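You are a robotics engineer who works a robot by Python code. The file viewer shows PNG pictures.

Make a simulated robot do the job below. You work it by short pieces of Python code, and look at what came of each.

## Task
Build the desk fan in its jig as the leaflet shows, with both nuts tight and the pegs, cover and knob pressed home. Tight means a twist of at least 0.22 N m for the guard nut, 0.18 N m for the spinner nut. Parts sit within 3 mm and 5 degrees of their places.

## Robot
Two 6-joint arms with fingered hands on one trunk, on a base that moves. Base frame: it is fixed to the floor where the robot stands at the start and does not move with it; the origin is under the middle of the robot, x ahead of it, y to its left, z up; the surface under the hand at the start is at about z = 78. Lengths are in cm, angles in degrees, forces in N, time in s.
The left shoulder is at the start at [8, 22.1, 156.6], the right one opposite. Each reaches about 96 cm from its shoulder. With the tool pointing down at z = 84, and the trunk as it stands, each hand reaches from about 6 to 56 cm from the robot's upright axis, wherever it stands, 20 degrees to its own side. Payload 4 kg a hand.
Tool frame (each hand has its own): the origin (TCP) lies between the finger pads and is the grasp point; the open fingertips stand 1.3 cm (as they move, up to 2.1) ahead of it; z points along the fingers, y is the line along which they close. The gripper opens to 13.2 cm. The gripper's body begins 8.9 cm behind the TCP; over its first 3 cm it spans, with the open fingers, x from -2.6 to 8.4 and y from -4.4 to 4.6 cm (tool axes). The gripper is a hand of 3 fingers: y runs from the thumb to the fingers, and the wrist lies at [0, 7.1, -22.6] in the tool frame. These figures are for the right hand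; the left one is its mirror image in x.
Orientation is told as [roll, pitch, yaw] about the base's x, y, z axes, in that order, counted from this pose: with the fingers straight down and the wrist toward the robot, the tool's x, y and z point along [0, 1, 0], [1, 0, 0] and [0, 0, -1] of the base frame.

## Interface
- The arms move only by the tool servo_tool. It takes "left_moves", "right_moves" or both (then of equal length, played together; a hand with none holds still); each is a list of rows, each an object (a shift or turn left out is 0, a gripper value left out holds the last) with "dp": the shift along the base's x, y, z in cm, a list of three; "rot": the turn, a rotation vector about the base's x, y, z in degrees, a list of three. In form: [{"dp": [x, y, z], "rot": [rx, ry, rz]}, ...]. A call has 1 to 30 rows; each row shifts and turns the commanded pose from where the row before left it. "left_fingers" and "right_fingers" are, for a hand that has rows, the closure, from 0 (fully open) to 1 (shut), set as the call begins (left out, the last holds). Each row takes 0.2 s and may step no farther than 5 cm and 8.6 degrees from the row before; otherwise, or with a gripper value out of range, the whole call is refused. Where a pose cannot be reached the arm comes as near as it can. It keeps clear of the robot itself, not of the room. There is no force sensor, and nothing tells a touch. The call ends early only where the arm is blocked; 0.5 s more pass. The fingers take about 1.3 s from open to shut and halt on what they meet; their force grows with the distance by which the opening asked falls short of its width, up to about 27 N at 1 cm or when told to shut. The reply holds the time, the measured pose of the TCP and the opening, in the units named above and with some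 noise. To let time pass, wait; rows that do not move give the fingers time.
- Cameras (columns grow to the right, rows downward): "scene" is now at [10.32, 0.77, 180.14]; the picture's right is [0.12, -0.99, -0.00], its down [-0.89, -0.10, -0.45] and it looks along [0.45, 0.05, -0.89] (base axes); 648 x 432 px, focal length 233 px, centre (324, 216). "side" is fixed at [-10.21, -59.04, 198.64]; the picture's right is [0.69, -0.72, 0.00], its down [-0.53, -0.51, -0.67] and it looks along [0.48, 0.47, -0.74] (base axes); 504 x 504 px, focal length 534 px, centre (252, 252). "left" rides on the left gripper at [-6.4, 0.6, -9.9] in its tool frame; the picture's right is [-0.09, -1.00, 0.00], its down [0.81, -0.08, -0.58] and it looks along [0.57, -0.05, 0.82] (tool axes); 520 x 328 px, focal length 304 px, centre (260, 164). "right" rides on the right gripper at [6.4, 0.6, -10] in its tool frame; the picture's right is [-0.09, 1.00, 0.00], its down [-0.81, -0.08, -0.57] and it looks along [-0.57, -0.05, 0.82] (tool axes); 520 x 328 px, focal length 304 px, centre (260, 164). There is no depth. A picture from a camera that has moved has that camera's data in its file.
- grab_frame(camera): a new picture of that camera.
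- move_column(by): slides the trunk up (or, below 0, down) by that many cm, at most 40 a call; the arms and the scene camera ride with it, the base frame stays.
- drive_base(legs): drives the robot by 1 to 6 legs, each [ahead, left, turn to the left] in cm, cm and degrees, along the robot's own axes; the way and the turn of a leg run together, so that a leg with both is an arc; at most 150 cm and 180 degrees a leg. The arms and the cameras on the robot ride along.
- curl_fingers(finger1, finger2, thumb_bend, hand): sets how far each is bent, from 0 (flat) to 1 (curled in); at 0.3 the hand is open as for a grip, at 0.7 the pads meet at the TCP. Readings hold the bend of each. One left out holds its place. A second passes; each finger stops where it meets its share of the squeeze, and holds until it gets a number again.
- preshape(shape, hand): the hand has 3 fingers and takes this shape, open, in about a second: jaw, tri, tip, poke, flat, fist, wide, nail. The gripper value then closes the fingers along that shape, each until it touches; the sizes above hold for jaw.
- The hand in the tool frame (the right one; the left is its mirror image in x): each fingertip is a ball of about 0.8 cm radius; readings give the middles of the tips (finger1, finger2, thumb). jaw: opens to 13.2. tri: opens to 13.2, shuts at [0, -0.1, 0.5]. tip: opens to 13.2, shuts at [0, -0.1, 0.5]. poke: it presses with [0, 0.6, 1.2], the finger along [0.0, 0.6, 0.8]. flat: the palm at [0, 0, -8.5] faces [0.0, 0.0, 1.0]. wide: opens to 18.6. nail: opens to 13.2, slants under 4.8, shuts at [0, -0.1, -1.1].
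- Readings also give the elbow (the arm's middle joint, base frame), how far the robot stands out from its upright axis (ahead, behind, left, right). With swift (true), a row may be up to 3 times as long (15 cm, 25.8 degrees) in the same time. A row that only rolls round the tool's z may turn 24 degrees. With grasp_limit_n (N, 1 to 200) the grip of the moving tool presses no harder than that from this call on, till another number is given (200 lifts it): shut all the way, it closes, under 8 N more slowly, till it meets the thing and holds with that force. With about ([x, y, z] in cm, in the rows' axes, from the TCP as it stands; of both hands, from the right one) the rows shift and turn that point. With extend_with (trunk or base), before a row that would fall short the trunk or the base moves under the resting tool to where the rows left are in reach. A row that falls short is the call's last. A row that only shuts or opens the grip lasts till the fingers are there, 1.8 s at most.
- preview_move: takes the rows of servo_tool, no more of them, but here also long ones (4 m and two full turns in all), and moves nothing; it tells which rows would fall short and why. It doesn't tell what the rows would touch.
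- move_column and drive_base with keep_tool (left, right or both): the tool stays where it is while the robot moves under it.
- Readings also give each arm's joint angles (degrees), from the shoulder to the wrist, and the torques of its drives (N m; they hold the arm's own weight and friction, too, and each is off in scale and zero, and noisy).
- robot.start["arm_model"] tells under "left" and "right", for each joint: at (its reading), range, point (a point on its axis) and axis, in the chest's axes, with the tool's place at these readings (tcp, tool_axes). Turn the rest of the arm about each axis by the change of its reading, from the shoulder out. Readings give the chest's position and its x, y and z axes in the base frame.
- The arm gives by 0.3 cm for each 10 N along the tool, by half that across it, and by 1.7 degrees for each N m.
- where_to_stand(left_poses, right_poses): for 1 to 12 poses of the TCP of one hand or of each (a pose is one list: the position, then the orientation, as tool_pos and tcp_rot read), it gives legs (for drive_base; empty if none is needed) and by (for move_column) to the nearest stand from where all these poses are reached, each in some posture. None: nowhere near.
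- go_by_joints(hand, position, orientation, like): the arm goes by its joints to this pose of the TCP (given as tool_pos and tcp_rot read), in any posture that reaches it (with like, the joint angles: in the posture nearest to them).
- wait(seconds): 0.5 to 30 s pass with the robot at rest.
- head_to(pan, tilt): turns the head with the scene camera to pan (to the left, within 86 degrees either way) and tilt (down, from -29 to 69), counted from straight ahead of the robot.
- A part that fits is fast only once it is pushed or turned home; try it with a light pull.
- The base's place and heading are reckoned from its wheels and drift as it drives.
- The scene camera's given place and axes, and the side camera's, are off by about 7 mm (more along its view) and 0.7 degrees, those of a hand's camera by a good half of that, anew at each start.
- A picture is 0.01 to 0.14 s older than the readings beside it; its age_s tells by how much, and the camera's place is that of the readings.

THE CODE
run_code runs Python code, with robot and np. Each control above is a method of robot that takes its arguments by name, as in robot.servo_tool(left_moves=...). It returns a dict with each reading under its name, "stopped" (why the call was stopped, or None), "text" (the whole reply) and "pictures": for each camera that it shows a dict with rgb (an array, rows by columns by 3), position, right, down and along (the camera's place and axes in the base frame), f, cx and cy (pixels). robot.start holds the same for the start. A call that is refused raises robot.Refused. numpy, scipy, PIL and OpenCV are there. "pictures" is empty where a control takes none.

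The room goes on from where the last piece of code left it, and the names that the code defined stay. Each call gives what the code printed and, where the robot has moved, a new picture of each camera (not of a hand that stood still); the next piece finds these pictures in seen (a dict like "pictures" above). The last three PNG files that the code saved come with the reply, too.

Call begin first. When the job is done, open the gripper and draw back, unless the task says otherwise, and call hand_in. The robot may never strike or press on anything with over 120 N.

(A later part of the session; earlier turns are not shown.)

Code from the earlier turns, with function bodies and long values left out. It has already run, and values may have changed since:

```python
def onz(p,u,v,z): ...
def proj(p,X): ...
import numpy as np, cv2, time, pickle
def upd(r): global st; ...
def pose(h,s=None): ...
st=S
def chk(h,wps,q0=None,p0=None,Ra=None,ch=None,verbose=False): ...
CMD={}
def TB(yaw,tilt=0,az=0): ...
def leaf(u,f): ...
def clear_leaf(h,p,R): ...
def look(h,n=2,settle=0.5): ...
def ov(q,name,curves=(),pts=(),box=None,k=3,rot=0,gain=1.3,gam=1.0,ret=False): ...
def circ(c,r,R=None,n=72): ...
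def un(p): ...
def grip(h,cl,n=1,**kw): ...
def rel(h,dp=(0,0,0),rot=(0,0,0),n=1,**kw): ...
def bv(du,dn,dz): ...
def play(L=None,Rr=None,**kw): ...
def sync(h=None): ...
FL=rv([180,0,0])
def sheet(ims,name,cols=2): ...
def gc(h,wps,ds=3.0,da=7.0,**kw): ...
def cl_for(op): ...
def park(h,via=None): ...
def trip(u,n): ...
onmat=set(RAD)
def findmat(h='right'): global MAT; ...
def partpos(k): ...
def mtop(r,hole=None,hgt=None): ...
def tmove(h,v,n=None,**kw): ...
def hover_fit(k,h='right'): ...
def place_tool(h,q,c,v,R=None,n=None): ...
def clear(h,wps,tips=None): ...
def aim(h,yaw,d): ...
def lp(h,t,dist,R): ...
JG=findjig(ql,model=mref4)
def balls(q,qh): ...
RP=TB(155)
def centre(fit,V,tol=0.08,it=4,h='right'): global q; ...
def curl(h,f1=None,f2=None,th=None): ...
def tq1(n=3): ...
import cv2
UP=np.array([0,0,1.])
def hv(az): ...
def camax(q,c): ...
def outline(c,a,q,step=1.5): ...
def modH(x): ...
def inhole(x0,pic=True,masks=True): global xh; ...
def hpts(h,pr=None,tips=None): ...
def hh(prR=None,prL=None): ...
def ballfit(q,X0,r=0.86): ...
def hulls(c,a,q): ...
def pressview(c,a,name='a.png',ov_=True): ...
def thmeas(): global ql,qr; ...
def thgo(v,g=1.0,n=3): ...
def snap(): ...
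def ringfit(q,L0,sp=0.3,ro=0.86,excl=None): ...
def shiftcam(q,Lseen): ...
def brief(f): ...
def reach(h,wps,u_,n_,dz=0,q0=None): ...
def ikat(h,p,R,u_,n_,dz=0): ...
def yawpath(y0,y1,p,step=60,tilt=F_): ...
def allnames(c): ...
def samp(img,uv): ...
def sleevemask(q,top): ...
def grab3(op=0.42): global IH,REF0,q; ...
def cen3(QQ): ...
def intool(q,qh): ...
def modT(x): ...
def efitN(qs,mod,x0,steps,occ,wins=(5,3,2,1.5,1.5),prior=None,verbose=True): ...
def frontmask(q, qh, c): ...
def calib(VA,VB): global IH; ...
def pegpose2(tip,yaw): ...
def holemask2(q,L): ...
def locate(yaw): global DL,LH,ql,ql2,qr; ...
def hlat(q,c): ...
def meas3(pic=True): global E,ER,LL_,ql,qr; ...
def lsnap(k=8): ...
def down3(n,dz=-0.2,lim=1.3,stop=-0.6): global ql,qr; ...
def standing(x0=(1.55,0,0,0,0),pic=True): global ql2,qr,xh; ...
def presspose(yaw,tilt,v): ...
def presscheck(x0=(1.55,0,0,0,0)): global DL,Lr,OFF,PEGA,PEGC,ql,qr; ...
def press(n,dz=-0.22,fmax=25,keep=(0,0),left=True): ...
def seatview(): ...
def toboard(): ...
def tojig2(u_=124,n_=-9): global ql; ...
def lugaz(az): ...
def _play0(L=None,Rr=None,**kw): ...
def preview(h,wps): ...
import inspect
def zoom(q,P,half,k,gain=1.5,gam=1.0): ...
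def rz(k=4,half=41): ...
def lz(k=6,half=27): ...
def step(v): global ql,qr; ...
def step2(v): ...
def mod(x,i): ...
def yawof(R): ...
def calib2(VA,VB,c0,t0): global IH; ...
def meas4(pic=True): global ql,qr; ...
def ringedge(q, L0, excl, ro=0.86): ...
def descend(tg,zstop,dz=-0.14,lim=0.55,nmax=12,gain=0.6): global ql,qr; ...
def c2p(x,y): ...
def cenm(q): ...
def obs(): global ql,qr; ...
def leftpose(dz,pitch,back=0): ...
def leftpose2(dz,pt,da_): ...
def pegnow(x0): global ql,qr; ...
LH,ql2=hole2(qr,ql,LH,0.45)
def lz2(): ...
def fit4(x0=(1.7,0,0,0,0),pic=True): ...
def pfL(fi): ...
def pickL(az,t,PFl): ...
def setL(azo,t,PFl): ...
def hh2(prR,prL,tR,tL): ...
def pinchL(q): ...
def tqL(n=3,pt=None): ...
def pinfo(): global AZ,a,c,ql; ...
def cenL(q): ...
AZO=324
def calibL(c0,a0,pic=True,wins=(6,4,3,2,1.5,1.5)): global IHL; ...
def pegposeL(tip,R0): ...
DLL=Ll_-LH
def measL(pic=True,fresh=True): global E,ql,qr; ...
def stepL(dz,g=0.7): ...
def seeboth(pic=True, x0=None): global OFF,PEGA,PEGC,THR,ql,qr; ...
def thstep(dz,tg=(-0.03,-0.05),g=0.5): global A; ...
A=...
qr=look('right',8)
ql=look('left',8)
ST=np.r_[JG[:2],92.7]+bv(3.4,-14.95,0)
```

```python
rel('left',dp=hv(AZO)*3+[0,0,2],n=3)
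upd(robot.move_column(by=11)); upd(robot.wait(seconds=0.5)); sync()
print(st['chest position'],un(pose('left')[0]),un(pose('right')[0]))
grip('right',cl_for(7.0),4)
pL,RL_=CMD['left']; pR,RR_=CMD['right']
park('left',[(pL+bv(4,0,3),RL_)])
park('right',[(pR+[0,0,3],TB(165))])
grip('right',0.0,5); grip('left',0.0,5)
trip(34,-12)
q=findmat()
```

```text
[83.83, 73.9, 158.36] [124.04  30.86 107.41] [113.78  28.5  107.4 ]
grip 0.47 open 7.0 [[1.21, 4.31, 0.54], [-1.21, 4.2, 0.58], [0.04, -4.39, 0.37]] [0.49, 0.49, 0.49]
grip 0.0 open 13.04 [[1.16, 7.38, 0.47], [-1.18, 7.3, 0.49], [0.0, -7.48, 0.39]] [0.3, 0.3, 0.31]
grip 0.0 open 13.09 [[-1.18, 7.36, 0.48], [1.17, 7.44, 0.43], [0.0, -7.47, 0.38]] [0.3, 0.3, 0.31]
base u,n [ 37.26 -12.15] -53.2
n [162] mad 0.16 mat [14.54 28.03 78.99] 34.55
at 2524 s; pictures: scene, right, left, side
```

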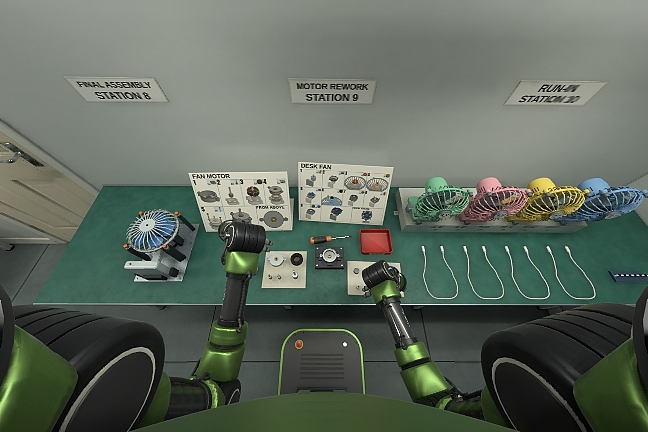

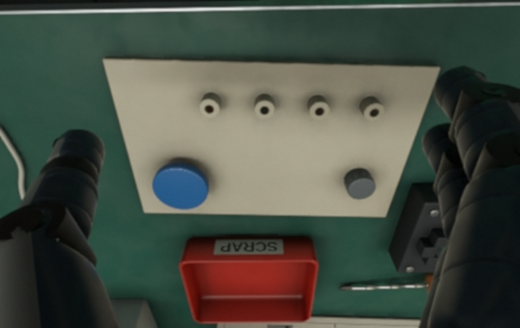

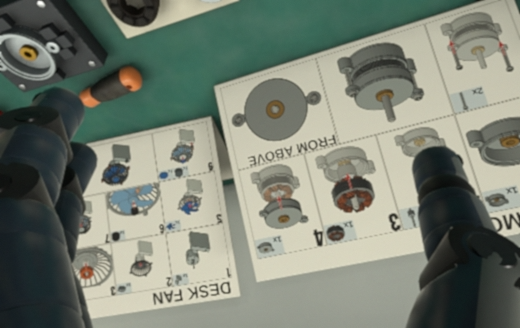

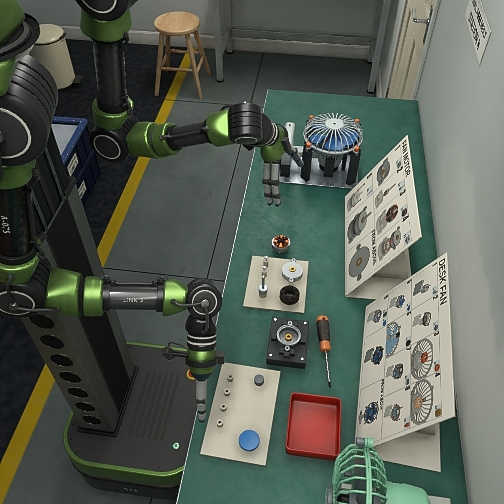

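```python
import os
print([f for f in os.listdir('.') if f.endswith('.png')][:60])
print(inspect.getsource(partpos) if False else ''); 
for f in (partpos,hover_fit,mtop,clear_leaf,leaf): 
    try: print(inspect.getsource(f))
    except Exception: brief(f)
print(un(partpos('knob')),un(partpos('cover')), RP, yawof(RP))
```

```text
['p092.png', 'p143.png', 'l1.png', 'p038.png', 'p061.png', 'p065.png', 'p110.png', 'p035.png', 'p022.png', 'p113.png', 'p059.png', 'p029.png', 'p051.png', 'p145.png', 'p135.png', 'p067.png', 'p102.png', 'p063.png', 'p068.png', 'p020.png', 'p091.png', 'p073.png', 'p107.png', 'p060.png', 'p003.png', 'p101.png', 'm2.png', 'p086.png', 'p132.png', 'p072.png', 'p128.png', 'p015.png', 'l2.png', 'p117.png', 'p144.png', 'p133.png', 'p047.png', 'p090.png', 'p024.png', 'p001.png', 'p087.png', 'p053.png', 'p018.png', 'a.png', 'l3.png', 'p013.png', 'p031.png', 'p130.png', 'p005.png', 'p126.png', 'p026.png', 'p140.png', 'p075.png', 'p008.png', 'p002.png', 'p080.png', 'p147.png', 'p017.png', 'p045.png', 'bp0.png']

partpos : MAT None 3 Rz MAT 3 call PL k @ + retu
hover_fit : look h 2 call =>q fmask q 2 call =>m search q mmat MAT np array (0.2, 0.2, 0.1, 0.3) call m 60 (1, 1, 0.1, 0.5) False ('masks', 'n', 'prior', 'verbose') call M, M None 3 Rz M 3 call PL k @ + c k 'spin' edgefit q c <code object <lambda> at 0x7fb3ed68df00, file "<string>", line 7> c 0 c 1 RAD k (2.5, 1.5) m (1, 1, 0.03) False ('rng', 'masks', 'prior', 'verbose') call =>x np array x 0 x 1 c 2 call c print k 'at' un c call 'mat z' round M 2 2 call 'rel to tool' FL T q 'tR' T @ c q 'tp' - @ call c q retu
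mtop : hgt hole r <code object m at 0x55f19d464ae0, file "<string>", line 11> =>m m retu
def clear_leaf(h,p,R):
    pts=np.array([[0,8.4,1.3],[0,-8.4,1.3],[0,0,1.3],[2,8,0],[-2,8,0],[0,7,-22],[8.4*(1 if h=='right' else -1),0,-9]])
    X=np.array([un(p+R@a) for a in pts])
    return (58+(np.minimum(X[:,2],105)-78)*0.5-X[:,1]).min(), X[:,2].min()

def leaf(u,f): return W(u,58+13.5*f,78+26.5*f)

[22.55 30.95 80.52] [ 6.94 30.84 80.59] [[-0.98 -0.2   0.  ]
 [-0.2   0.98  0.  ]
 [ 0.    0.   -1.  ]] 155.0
at 2524 s; pictures: none, as the robot has not moved
```

```python
ql=look('left',1)
o=np.asarray(ql['position']); d=onz(ql,184,152,78)-o; d/=np.linalg.norm(d)
ss=np.arange(5,80,0.1); X=np.array([un(o+d*s) for s in ss]); k=np.argmin(abs(X[:,1]-(58+0.5*(X[:,2]-78)))); T9=o+d*ss[k]; print(un(T9))
R=aim('left',-112,bv(-0.25,0.8,-0.55)); P=(lp('left',T9,27,R),R)
print(un(P[0]),clear_leaf('left',*P),chk('left',[P]),hh(None,P))
if clear_leaf('left',*P)[0]>4 and clear_leaf('left',*P)[1]>86 and hh(None,P)>4:
    gc('left',[P]); ql=look('left',6)
    A=np.rot90(zoom(ql,T9,110,4,1.2),2)
    sheet([A],'a.png',1)
```

```text
[43.57 60.06 82.02]
[47.46 47.73 90.03] (np.float64(12.21642711581751), np.float64(88.58194455704287)) (np.float64(0.0), np.float64(24.7), array([-22.,  13.,   0.,  63., -48., -63., -65.])) 16.6
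at 2528 s; pictures: scene, left, side, a.png
```

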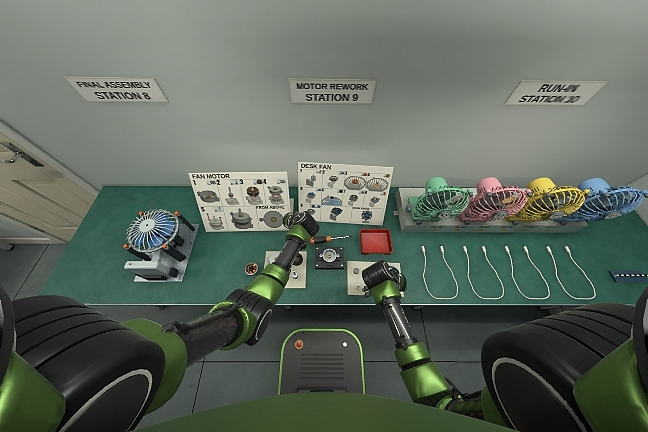

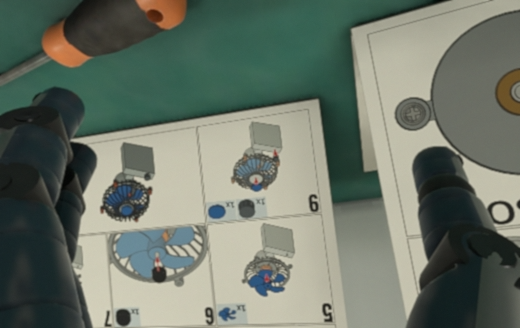

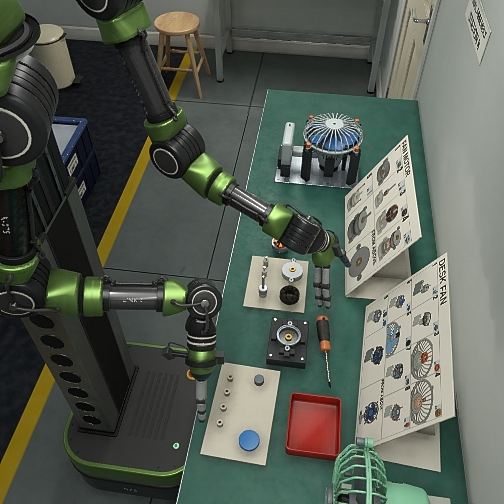

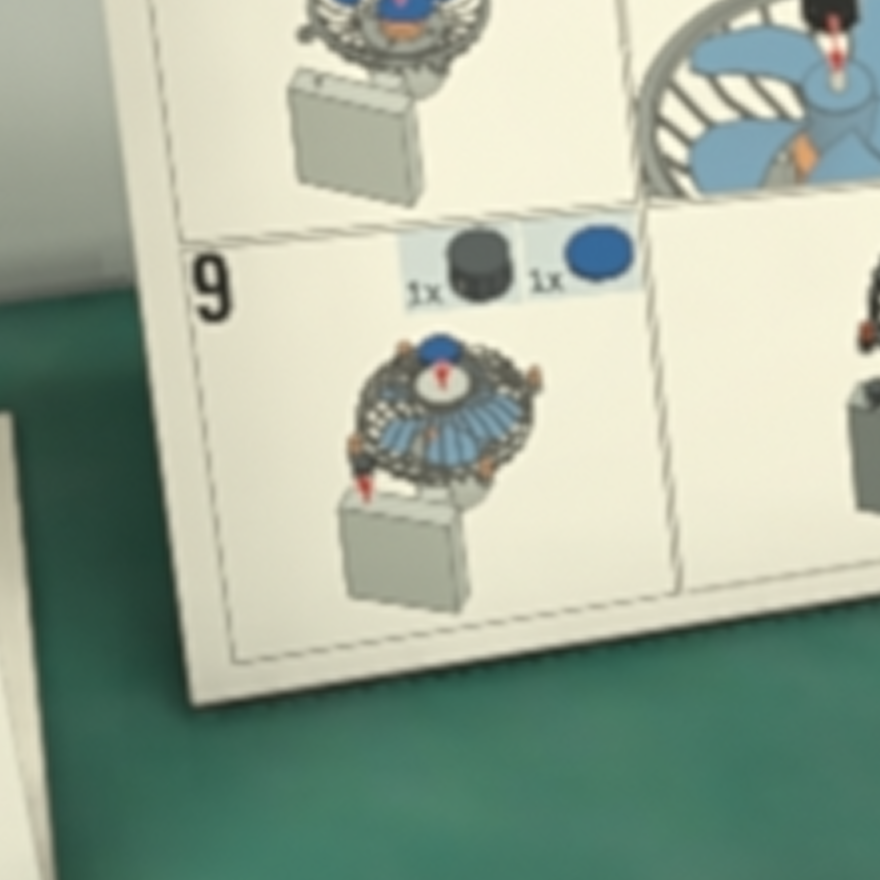

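```python
pL,RL_=CMD['left']; park('left',[(pL+bv(3,-8,8),RL_)])
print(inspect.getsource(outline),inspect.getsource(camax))
KN=partpos('knob')
grip('right',cl_for(3.6),4,grasp_limit_n=8)
gc('right',[(KN+[0,0,7],RP),(KN+[0,0,2.5],RP)])
q=look('right',4)
def cyl3d(c,a,r,h,n=48):
    # c: centre of the top face, a: axis pointing down
    b=np.cross(a,[1,0.13,0.07]); b/=np.linalg.norm(b); d=np.cross(a,b)
    t=np.linspace(0,2*np.pi,n,endpoint=False)[:,None]; ring=np.cos(t)*b+np.sin(t)*d
    return c+r*ring,c+h*a+r*ring
def cylov(q,c,a,r,h,half=55,k=6,gain=1.8,extra=()):
    T_,B_=cyl3d(c,a,r,h); P_=np.r_[T_,B_]; uv=np.asarray(proj(q,P_)); idx=cv2.convexHull(uv.astype(np.float32),returnPoints=False)[:,0]
    cc=proj(q,c+0.5*h*a)
    return ov(q,'',curves=[P_[np.r_[idx,idx[0]]],np.r_[T_,T_[:1]]]+list(extra),box=(int(cc[0])-half,int(cc[1])-half,int(cc[0])+half,int(cc[1])+half),k=k,gain=gain,ret=True)
sheet([cylov(q,KN,-UP,1.185,1.5),zoom(q,KN-[0,0,0.75],55,6,1.8)],'a.png',2)
```

```text
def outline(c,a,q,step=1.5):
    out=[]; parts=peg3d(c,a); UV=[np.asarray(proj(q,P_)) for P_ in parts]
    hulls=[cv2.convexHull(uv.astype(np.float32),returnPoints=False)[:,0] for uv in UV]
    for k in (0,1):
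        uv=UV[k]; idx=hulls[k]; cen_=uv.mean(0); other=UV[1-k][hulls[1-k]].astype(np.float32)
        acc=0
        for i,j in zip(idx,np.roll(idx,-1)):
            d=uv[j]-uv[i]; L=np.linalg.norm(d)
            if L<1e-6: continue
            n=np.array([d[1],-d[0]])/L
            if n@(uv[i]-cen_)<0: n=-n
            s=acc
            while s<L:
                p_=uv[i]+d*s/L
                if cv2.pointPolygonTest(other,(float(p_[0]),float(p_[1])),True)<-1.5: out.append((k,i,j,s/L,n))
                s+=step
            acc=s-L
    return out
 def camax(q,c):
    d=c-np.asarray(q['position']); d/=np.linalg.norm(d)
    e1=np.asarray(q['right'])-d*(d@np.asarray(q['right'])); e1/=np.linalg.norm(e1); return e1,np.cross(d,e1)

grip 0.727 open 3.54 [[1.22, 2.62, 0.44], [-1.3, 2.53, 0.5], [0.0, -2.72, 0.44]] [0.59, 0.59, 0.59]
at 2536 s; pictures: scene, right, left, side, a.png
```

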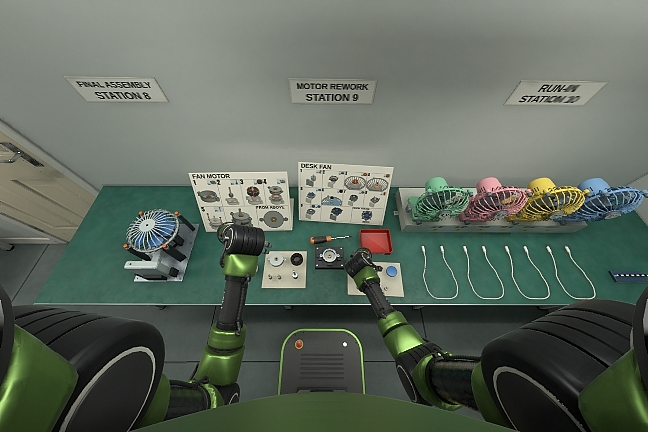

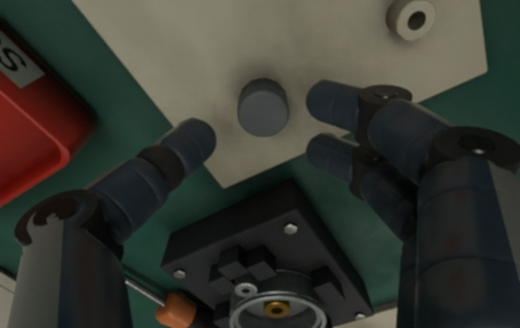

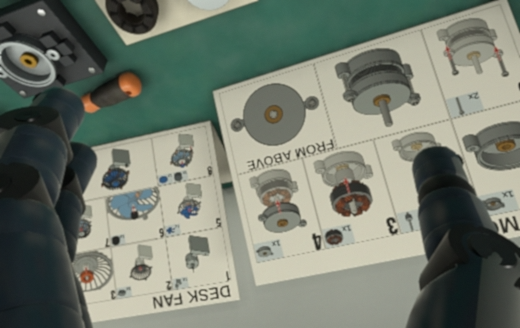

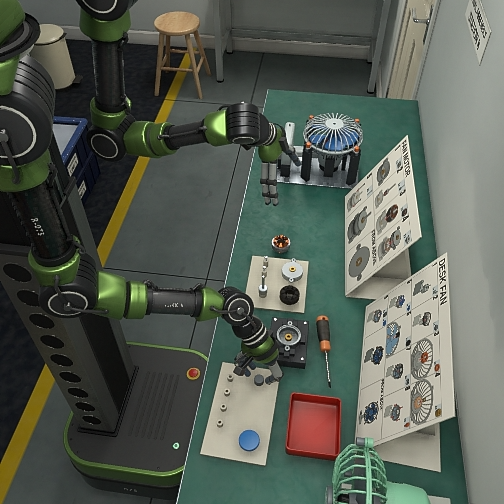

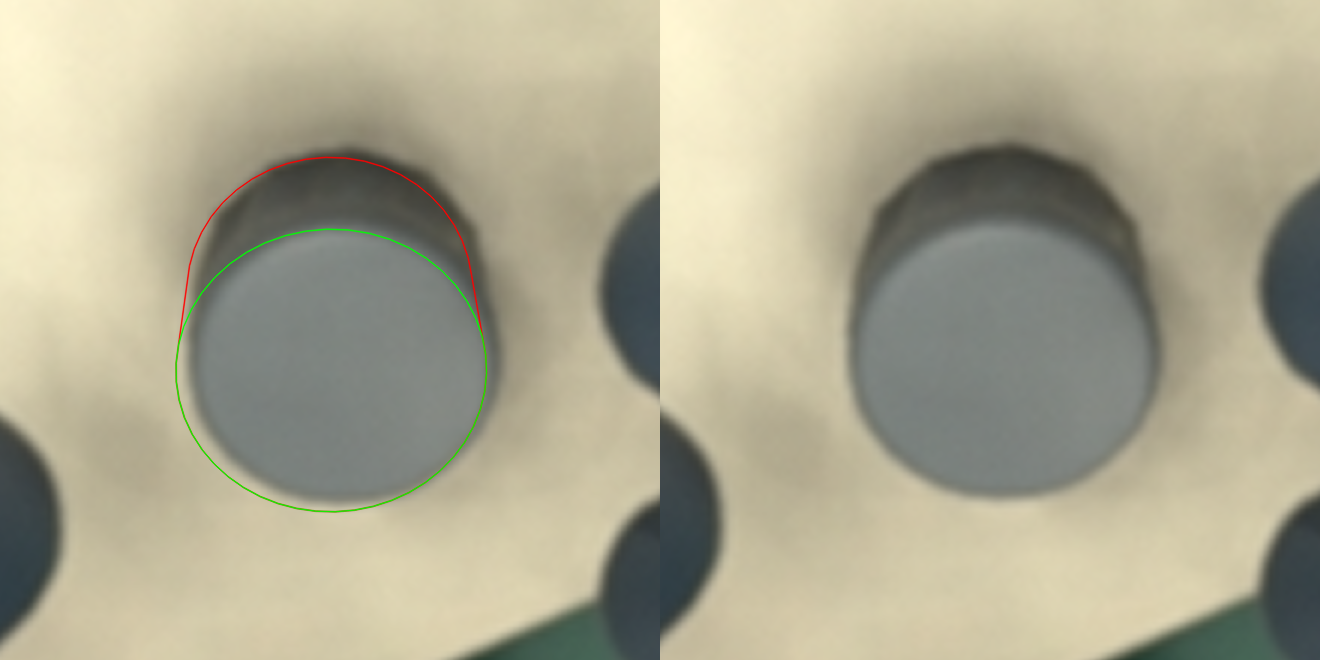

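```python
def cyledges(q,c,a,r,h,top=True,step=2.0):
    T_,B_=cyl3d(c,a,r,h,72); P_=np.r_[T_,B_]; uv=np.asarray(proj(q,P_)); idx=cv2.convexHull(uv.astype(np.float32),returnPoints=False)[:,0]
    cen_=uv.mean(0); out=[]
    def add(i,j,cn):
        d=uv[j]-uv[i]; L=np.linalg.norm(d)
        if L<1e-6: return
        n=np.array([d[1],-d[0]])/L
        if n@(uv[i]-cn)<0: n=-n
        m=max(1,int(L/step))
        for s in (np.arange(m)+0.5)/m: out.append((i,j,s,n))
    for i,j in zip(idx,np.roll(idx,-1)): add(i,j,cen_)
    if top and (np.asarray(q['position'])-c)@a<0:
        hs=set(idx.tolist()); ct=uv[:72].mean(0)
        for i in range(72):
            if i not in hs and (i+1)%72 not in hs: add(i,(i+1)%72,ct)
    return out
def cfit(qs,mod,x0,steps,occ,wins=(4,3,2,1.5,1.5),prior=None,top=True,gmin=4,verbose=True):
    # mod(x,i)->(c,a,r,h)
    x=np.array(x0,float); steps=np.array(steps,float)
    C=[[cv2.GaussianBlur(np.asarray(q['rgb']).astype(float)[...,k],(0,0),0.5) for k in range(3)] for q in qs]
    for win in wins:
        obs=[]
        for vi,(q,Cq,oc) in enumerate(zip(qs,C,occ)):
            m_=mod(x,vi); uv=np.asarray(proj(q,np.r_[cyl3d(*m_,72)])); o=[]
            for i,j,s,n in cyledges(q,*m_,top=top if not isinstance(top,(list,tuple)) else top[vi]):
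                p_=uv[i]*(1-s)+uv[j]*s
                if not(2<p_[0]<517 and 2<p_[1]<325) or (oc is not None and not oc[int(p_[1]),int(p_[0])]): continue
                t=np.arange(-win-1,win+1.01,0.25); pr=np.array([samp(Ck,p_+t[:,None]*n) for Ck in Cq])
                g=np.sqrt(((pr[:,:-4]-pr[:,4:])**2).mean(0)); tt=t[2:-2]; m=np.argmax(g)
                if m==0 or m==len(g)-1 or g[m]<gmin*0.5: continue
                dd=0.125*(g[m-1]-g[m+1])/(g[m-1]-2*g[m]+g[m+1]-1e-9)
                o.append((i,j,s,n,p_+(tt[m]+dd)*n,min(g[m]/(2*gmin),1)))
            obs.append(o)
        def res(x):
            r_=[];w_=[]
            for vi,(q,o) in enumerate(zip(qs,obs)):
                uv=np.asarray(proj(q,np.r_[cyl3d(*mod(x,vi),72)]))
                for i,j,s,n,tg,w in o: r_.append((uv[i]*(1-s)+uv[j]*s-tg)@n); w_.append(w)
            return np.array(r_),np.array(w_)
        for it in range(3):
            r0,w=res(x); J=np.array([(res(x+np.eye(len(x))[k]*steps[k]*0.1)[0]-r0)/0.1 for k in range(len(x))]).T
            w=w/(1+(r0/max(0.5,win/4))**2)
            A=J.T@(J*w[:,None])+np.eye(len(x))*0.3; b=J.T@(w*r0)
            if prior is not None: A=A+np.diag(prior); b=b+np.array(prior)*(x-np.array(x0))/steps
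            x=x-np.linalg.solve(A,b)*steps
    r0,w=res(x)
    if verbose: print('cfit n',[len(o) for o in obs],'mad %.2f px'%np.median(abs(r0)))
    return x
def allmask(q,qh=None): 
    qh=q if qh is None else qh
    return frontmask(q,qh,np.asarray(q['position'])+np.asarray(q['along'])*99)
x=cfit([q],lambda x,i:(np.r_[x[:2],KN[2]],-UP,x[2],x[3]),[KN[0],KN[1],1.185,1.5],[0.1,0.1,0.05,0.1],[allmask(q)]); print(x[2:]); KN=np.r_[x[:2],KN[2]]
RK,HK=1.185,1.5
def fk_(q):
    global KN
    x=cfit([q],lambda x,i:(np.r_[x[:2],KN[2]],-UP,RK,HK),KN[:2],[0.1,0.1],[allmask(q)],verbose=False); KN=np.r_[x[:2],KN[2]]
    print('knob top',un(KN),'in tool',np.round(q['tR'].T@(KN-q['tp']),2)); return KN
VK=np.array([-0.13,-0.28,0.02])   # flipped tool frame: top face level with the TCP
print(FL)
place_tool('right',q,KN,VK-[0,0,1.0],RP,n=3); q=look('right',2); fk_(q)
sheet([cylov(q,KN,-UP,RK,HK,half=82,k=4,extra=balls(q,q))],'a.png',1)
```

```text
cfit n [112] mad 0.33 px
[1.18 1.62]
[[ 1.  0.  0.]
 [ 0. -1. -0.]
 [ 0.  0. -1.]]
knob top [22.47 30.84 80.52] in tool [0.08 0.2  0.97]
at 2537 s; pictures: scene, right, side, a.png
```

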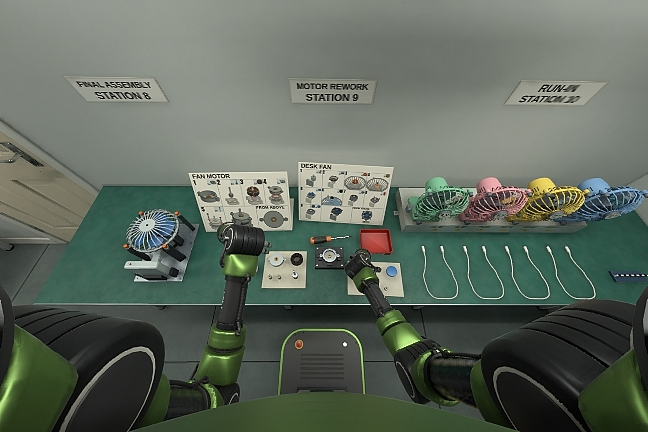

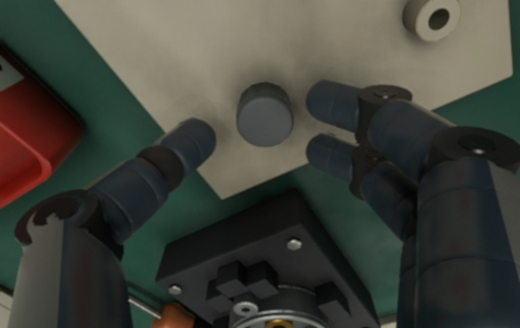

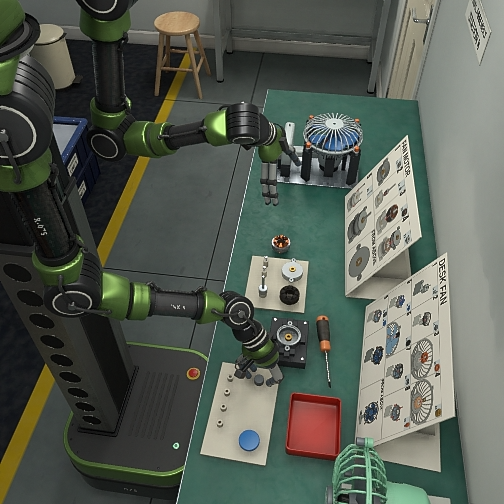

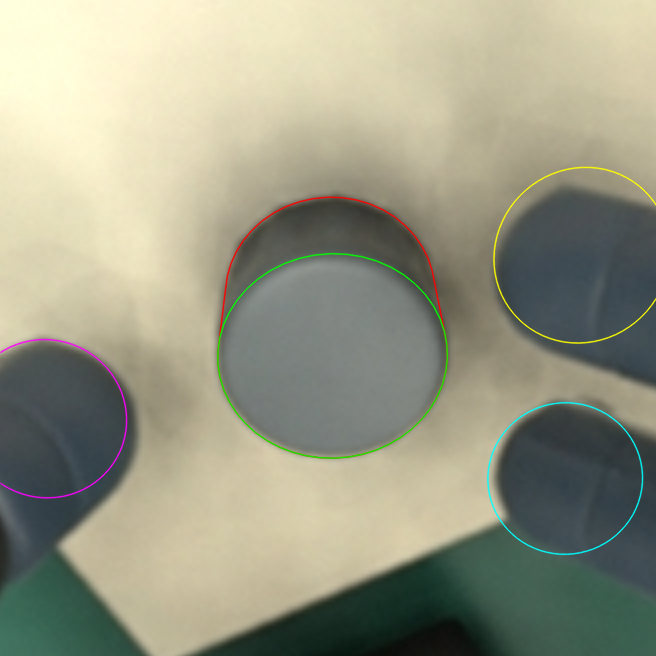

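```python
VK=np.array([-0.13,-0.28,-0.06])
grip('right',cl_for(2.8),4)
tmove('right',(FL@(q['tR'].T@(KN-q['tp']))-VK),n=4)
centre(fk_,VK)
q0=q
grip('right',cl_for(1.5),8,grasp_limit_n=8); upd(robot.wait(seconds=1.0)); print(st['right_fingertips'],st['right_opening'])
q=look('right',3); fk_(q)
A=[cylov(q0,KN,-UP,RK,HK,half=66,k=5,extra=balls(q0,q0)),cylov(q,KN,-UP,RK,HK,half=66,k=5,extra=balls(q,q))]; sheet(A,'a.png',2)
```

```text
grip 0.788 open 2.88 [[1.19, 2.19, 0.48], [-1.24, 2.26, 0.6], [-0.02, -2.3, 0.37]] [0.62, 0.62, 0.61]
knob top [22.56 30.84 80.52] in tool [-0.22  0.28  0.18]
knob top [22.51 30.84 80.52] in tool [-0.15  0.29 -0.04]
grip 0.886 open 1.84 [[1.24, 1.53, 0.45], [-1.22, 1.56, 0.49], [-0.05, -1.71, 0.32]] [0.65, 0.65, 0.65]
[[1.24, 1.53, 0.45], [-1.22, 1.56, 0.49], [-0.05, -1.71, 0.32]] 1.8
knob top [22.39 30.93 80.52] in tool [-0.08  0.16 -0.04]
at 2545 s; pictures: scene, right, side, a.png
```

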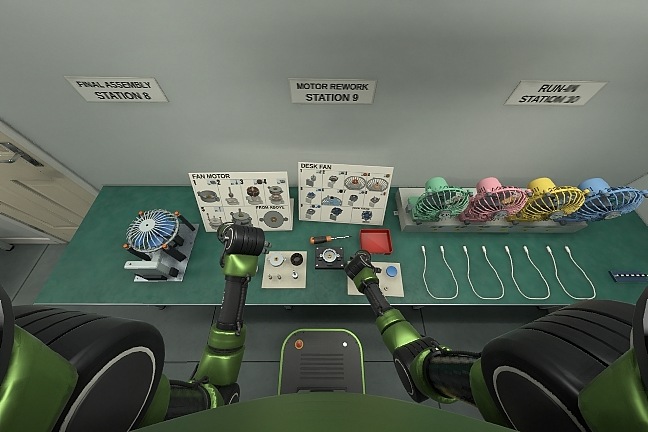

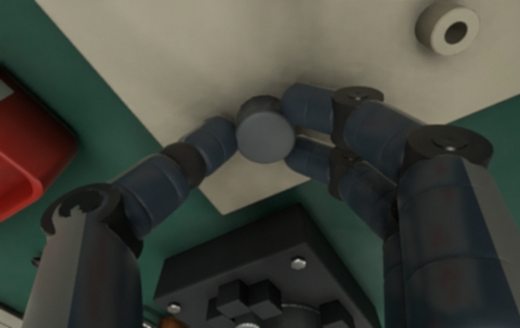

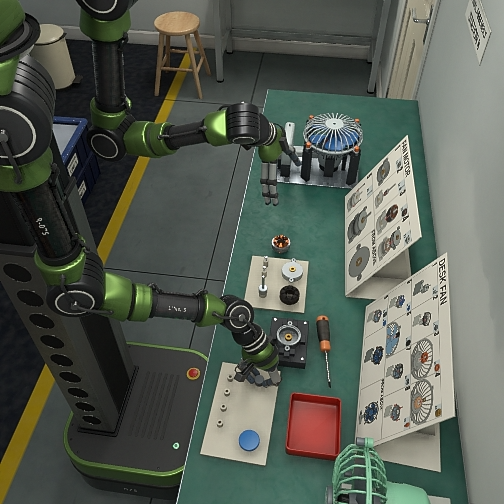

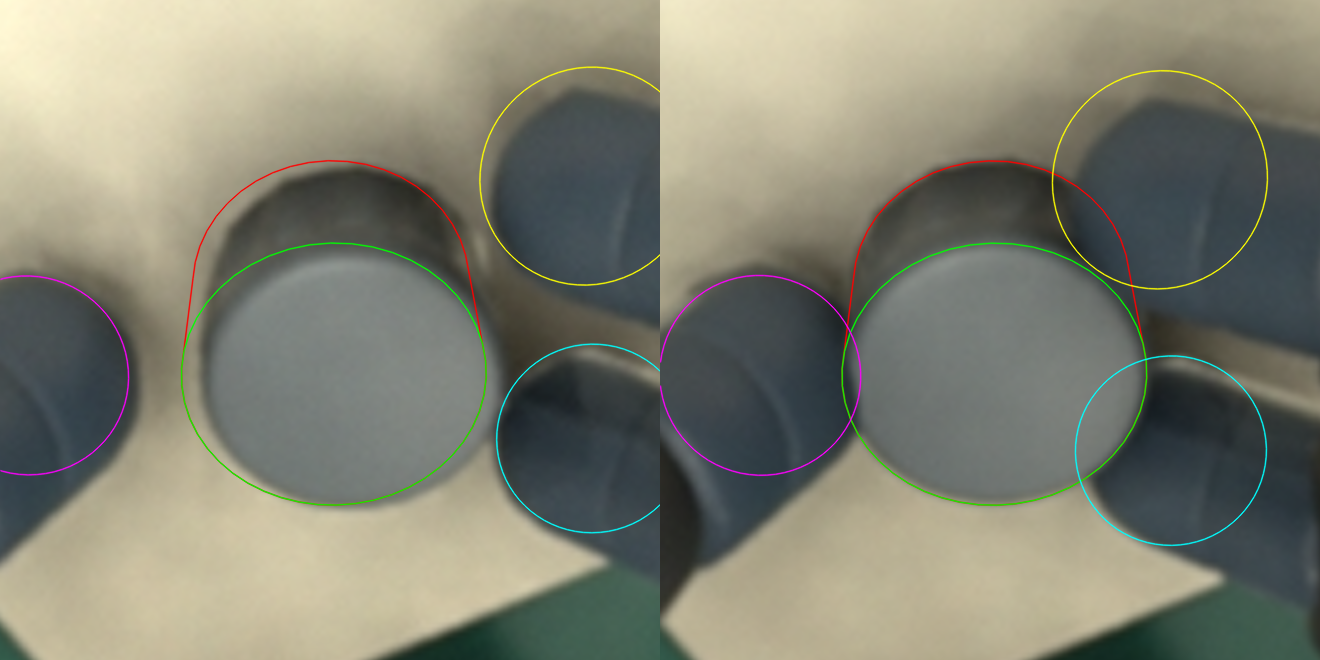

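```python
IK0=(q['tR'].T@(KN-q['tp']),q['tR'].T@(-UP))
def knobin(q,pic=False):
    qt=intool(q,q)
    x=cfit([qt],lambda x,i:(IK0[0]+np.r_[x,0],IK0[1],RK,HK),[0,0],[0.1,0.1],[frontmask(q,q,q['tp']+q['tR']@IK0[0]+[0,0,-1.5])],wins=(3,2,1.5),verbose=False); print('knob shift in hand',np.round(x,2),np.round(q['tips'][:,1],2)); return x
rel('right',dp=[0,0,1.0],n=4); q=look('right',2); knobin(q)
rel('right',dp=[0,0,2.0],n=3); upd(robot.wait(seconds=2)); q=look('right',2); knobin(q)
sheet([cylov(intool(q,q),*IK0,RK,HK,half=66,k=5)],'a.png',1)
```

```text
knob shift in hand [ 0.01 -0.03] [ 1.53  1.56 -1.71]
knob shift in hand [ 0.02 -0.02] [ 1.53  1.59 -1.79]
at 2550 s; pictures: scene, right, side, a.png
```

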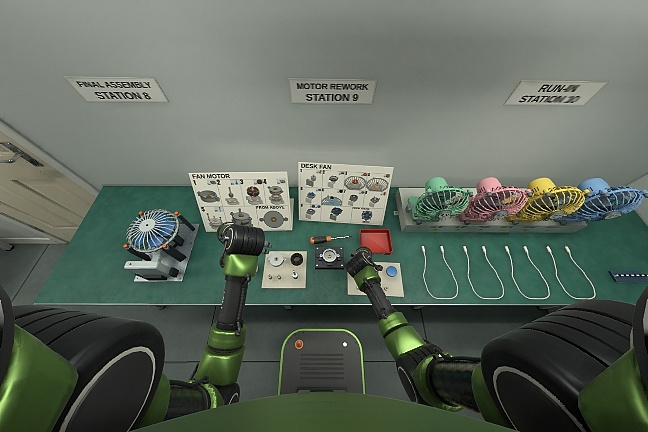

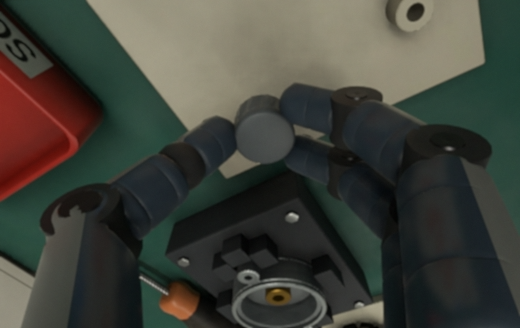

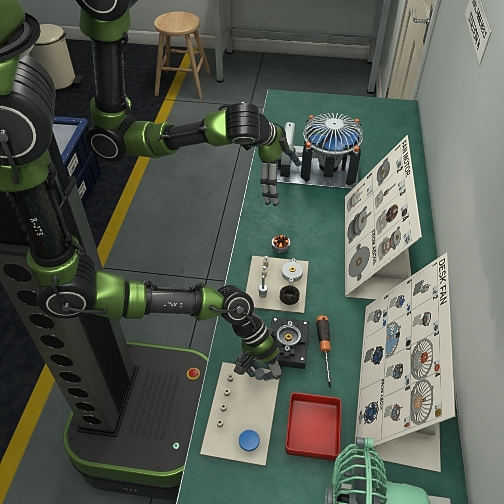

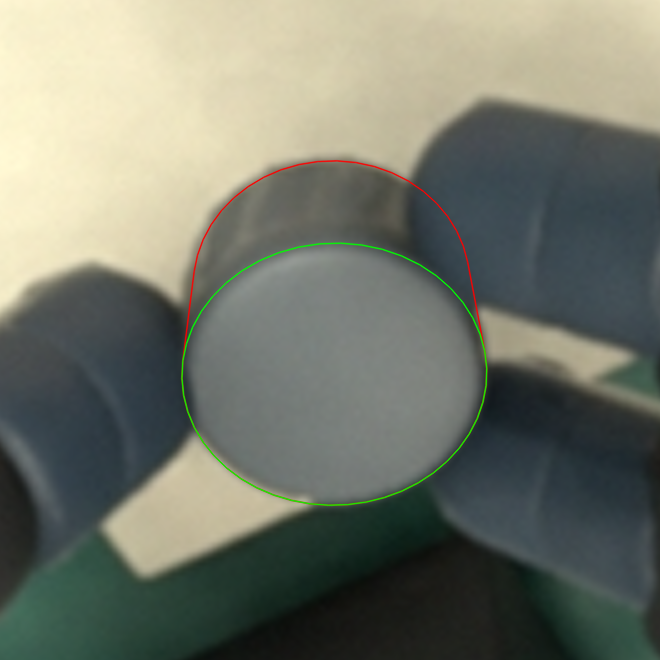

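```python
onmat.discard('knob')
p,R=CMD['right']; park('right',[(p+[0,0,12],R)])
tojig2(115,-13)
q=look('right',2); knobin(q)
ST=np.r_[JG[:2],92.7]+bv(3.4,-14.95,0)
ov(ql,'b.png',curves=[circ(ST,0.3),circ(ST-[0,0,0.9],0.3)],box=tuple(np.r_[proj(ql,ST)-40,proj(ql,ST)+40].astype(int)),k=8,gain=1.0)
```

```text
base u,n [115.48 -12.06] -53.8
(np.float64(0.0), np.float64(19.9), array([ -23.,   -1.,    0.,  115.,  -23.,  -87., -123.])) 11.9 15.7
n [818] mad 0.24 guard [109.02  43.41  92.07] -8.1978439917801
[array([116.83,  51.08,  92.32]), array([116.69,  35.6 ,  92.32]), array([101.21,  35.73,  92.32]), array([101.34,  51.22,  92.32])]
knob shift in hand [ 0.01 -0.03] [ 1.56  1.56 -1.79]
at 2561 s; pictures: scene, right, left, side, a.png, b.png
```

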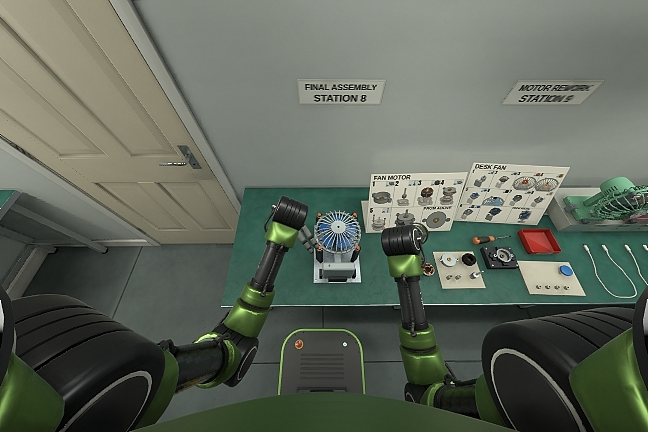

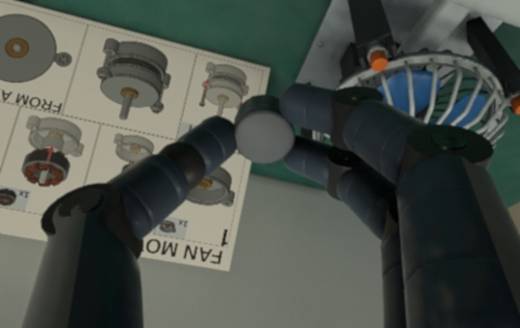

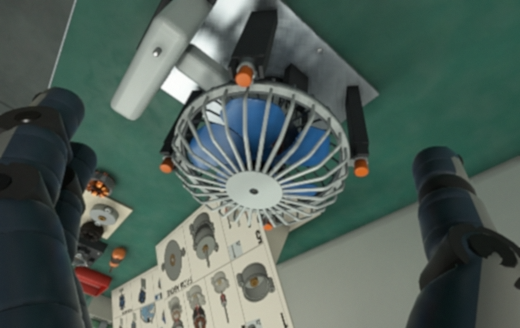

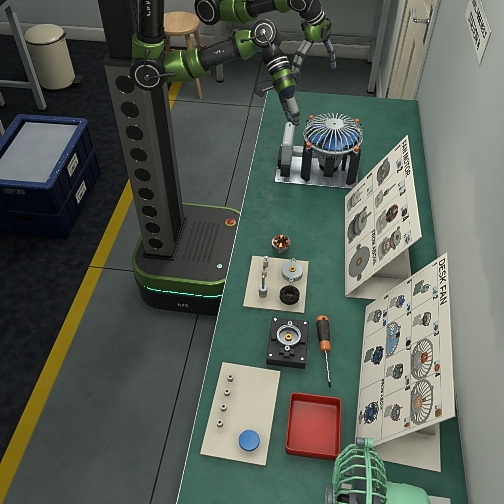

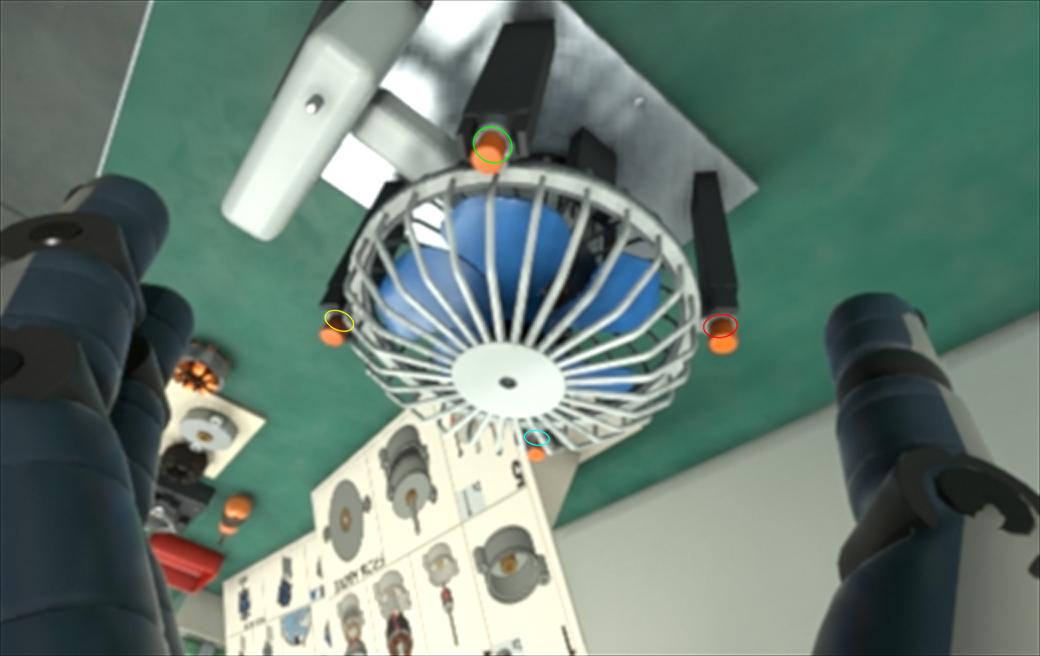

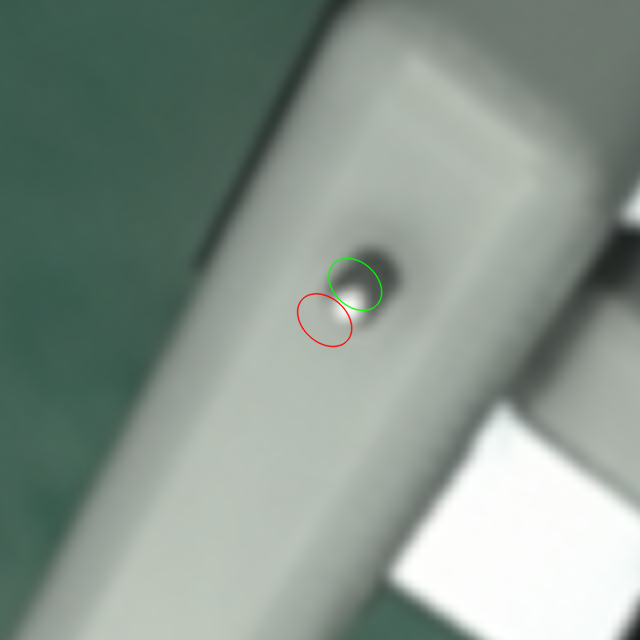

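```python
ST=ST+bv(0.15,0.15,0)
PK=(ST+[0,0,5.5]-TB(178)@IK0[0],TB(178))
for az_ in (172,160):
  for yw in (-145,-130,-115):
    R=aim('left',yw,hv(az_)*np.cos(.27)-UP*np.sin(.27)); p_=lp('left',ST+[0,0,0.8],22,R)
    print(az_,yw,un(p_),chk('left',[(p_+[0,0,6],R),(p_,R)]),clear('left',[(p_+[0,0,6],R),(p_,R)]),hh(PK,(p_,R)),hh((PK[0]-[0,0,4.5],PK[1]),(p_,R)))
p,R=CMD['right']; wk=[(p,TB(150)),(PK[0]+[0,0,6],TB(170)),PK]; print(chk('right',wk),clear('right',wk))
```

```text
172 -145 [122.39  27.13  95.85] (np.float64(0.0), np.float64(12.0), array([  -2.,  -16.,    0.,  101.,   29.,  -52., -160.])) 3.8 6.1 5.1
172 -130 [122.38  27.06  95.87] (np.float64(0.0), np.float64(19.8), array([  -1.,  -12.,    0.,   98.,   27.,  -61., -152.])) 4.2 5.2 4.7
172 -115 [122.36  27.    95.91] (np.float64(0.0), np.float64(26.5), array([  -1.,   -9.,    0.,   94.,   26.,  -69., -145.])) 4.9 4.3 4.6
160 -145 [121.89  25.16  95.84] (np.float64(0.0), np.float64(26.7), array([  -9.,  -25.,    0.,  106.,   17.,  -36., -143.])) 5.7 6.4 5.0
160 -130 [121.86  25.11  95.86] (np.float64(0.0), np.float64(27.8), array([  -6.,  -22.,    0.,  105.,   18.,  -46., -140.])) 5.9 5.6 4.5
160 -115 [121.84  25.05  95.88] (np.float64(0.0), np.float64(29.3), array([  -4.,  -19.,    0.,  103.,   20.,  -55., -136.])) 6.4 4.5 4.2
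(np.float64(0.0), np.float64(18.9), array([ -37.,   -9.,    0.,  105.,  -26.,  -66., -137.])) 2.3
at 2561 s; pictures: none, as the robot has not moved
```

```python
Rl=aim('left',-140,hv(172)*np.cos(.27)-UP*np.sin(.27)); pl2=lp('left',ST+[0,0,0.8],22,Rl)
gc('left',[(pl2+[0,0,6],Rl),(pl2,Rl)])
gc('right',wk,ds=2.5,da=6)
qr=look('right',5); ql=look('left',6)
kc=qr['tp']+qr['tR']@IK0[0]; ka=qr['tR']@IK0[1]
sheet([cylov(qr,ST,-UP,0.3,0.9,half=22,k=14,gain=1.1),cylov(ql,ST,-UP,0.3,0.9,half=22,k=14,gain=1.1),cylov(qr,kc,ka,RK,HK,half=51,k=6),cylov(ql,kc,ka,RK,HK,half=38,k=8)],'a.png',2)
```

```text
at 2570 s; pictures: scene, right, left, side, a.png
```

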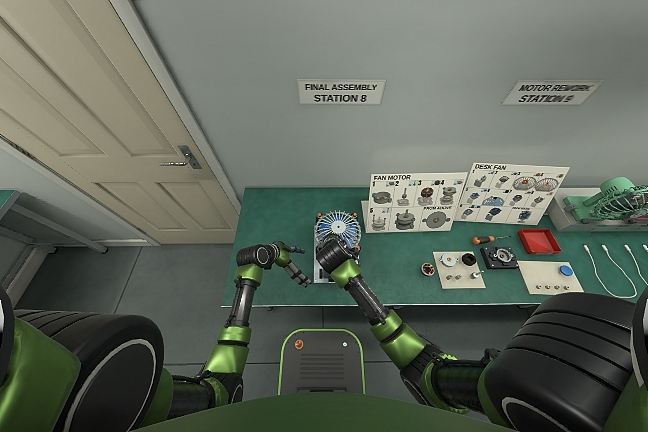

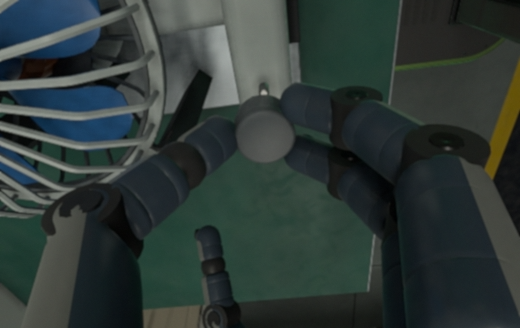

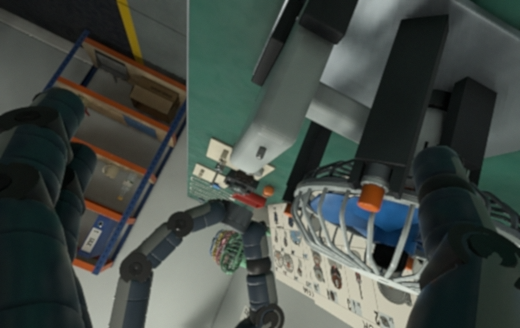

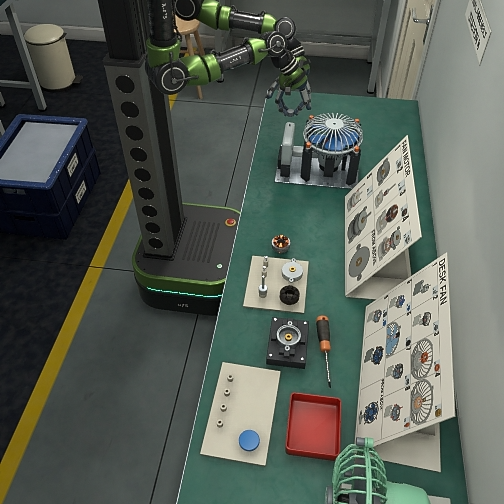

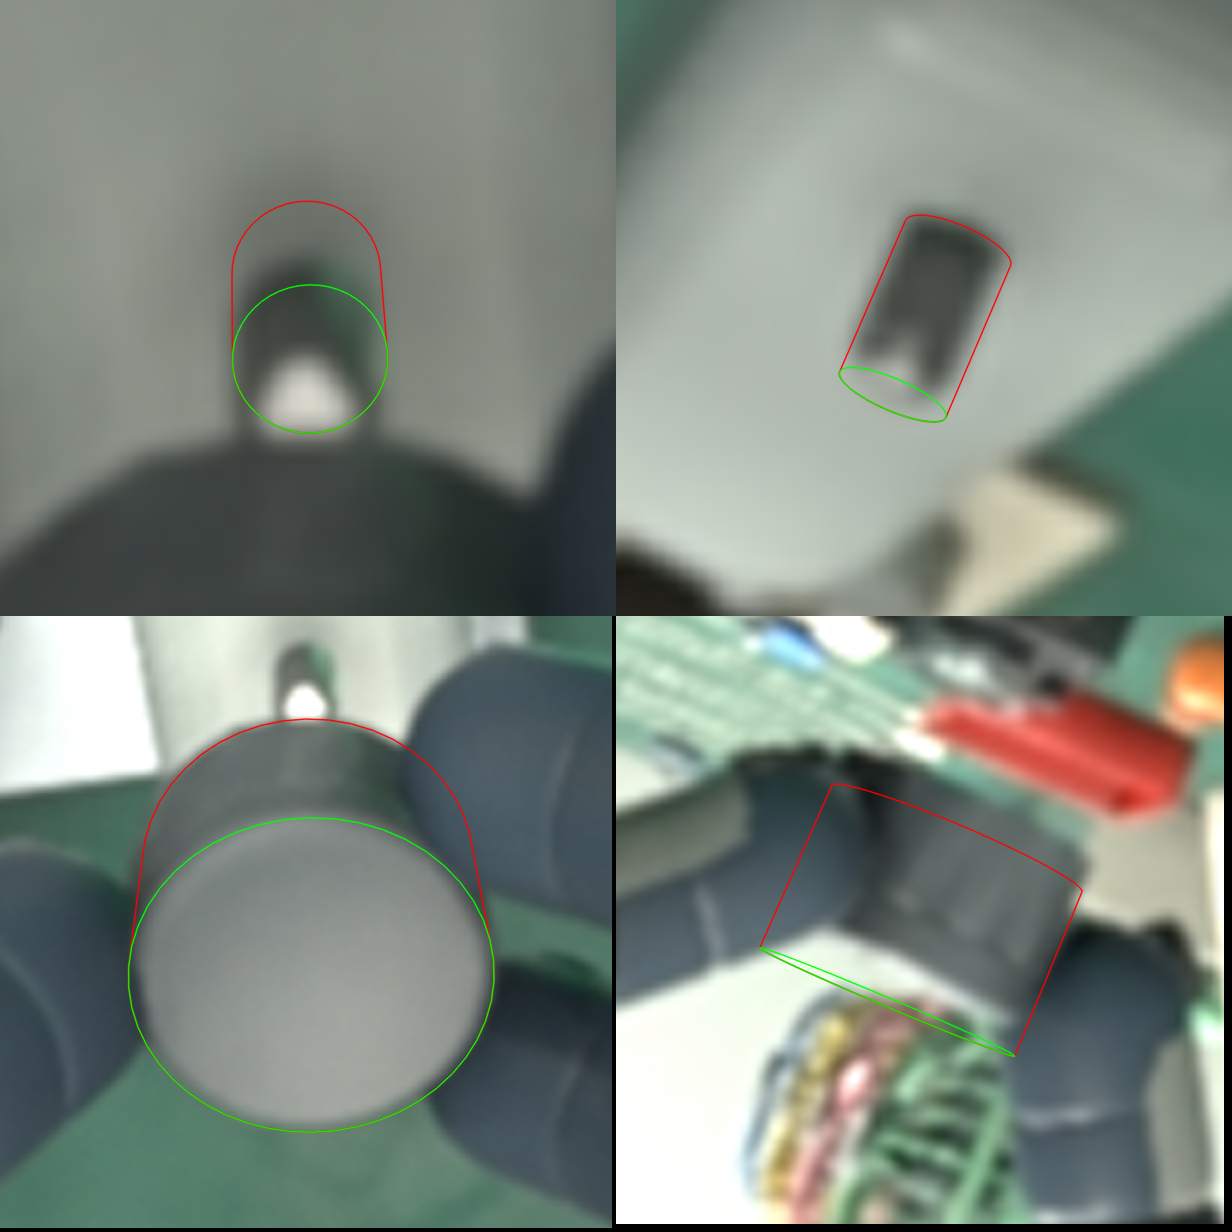

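```python
views=[]
for yw,off in ((125,bv(0.3,0.6,6.0)),(178,bv(0.8,0,5.8))):
    gc('right',[(ST+off-TB(yw)@IK0[0],TB(yw))],ds=1.5,da=5); upd(robot.wait(seconds=0.5))
    views.append(look('right',5))
def bright(q,P,rad=7):
    g=np.asarray(q['rgb']).astype(float).mean(2); uv=np.asarray(proj(q,P)); yy,xx=np.mgrid[:328,:520]
    m=((xx+0.5-uv[0])**2+(yy+0.5-uv[1])**2<rad**2); mx=g[m].max(); bg=np.percentile(g[m],60)
    w=np.clip(g-(0.5*mx+0.5*bg),0,None)*m
    return np.array([(w*(xx+0.5)).sum(),(w*(yy+0.5)).sum()])/w.sum(),mx,bg
S0=ST+bv(0.1,0,0.3)
for v in views: print(bright(v,S0),proj(v,S0))
x=cfit(views,lambda x,i:(x[:3],-UP,x[3],0.9),np.r_[S0,0.27],[0.1,0.1,0.1,0.03],[allmask(v) for v in views],wins=(3,2,1.5,1.5),top=False,prior=[0,0,0,1]); print(un(x[:3]),x[3])
sheet([cylov(v,x[:3],-UP,x[3],0.9,half=22,k=14,gain=1.1) for v in views],'a.png',2)
```

```text
(array([264.9 ,  76.03]), np.float64(107.13333333333333), np.float64(85.05333333333334)) [267.02  71.63]
(array([263.72,  75.67]), np.float64(153.20000000000002), np.float64(106.86666666666667)) [264.03  76.26]
cfit n [66, 54] mad 0.16 px
[112.7   28.65  92.73] 0.27309087855156794
at 2577 s; pictures: scene, right, side, a.png
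```

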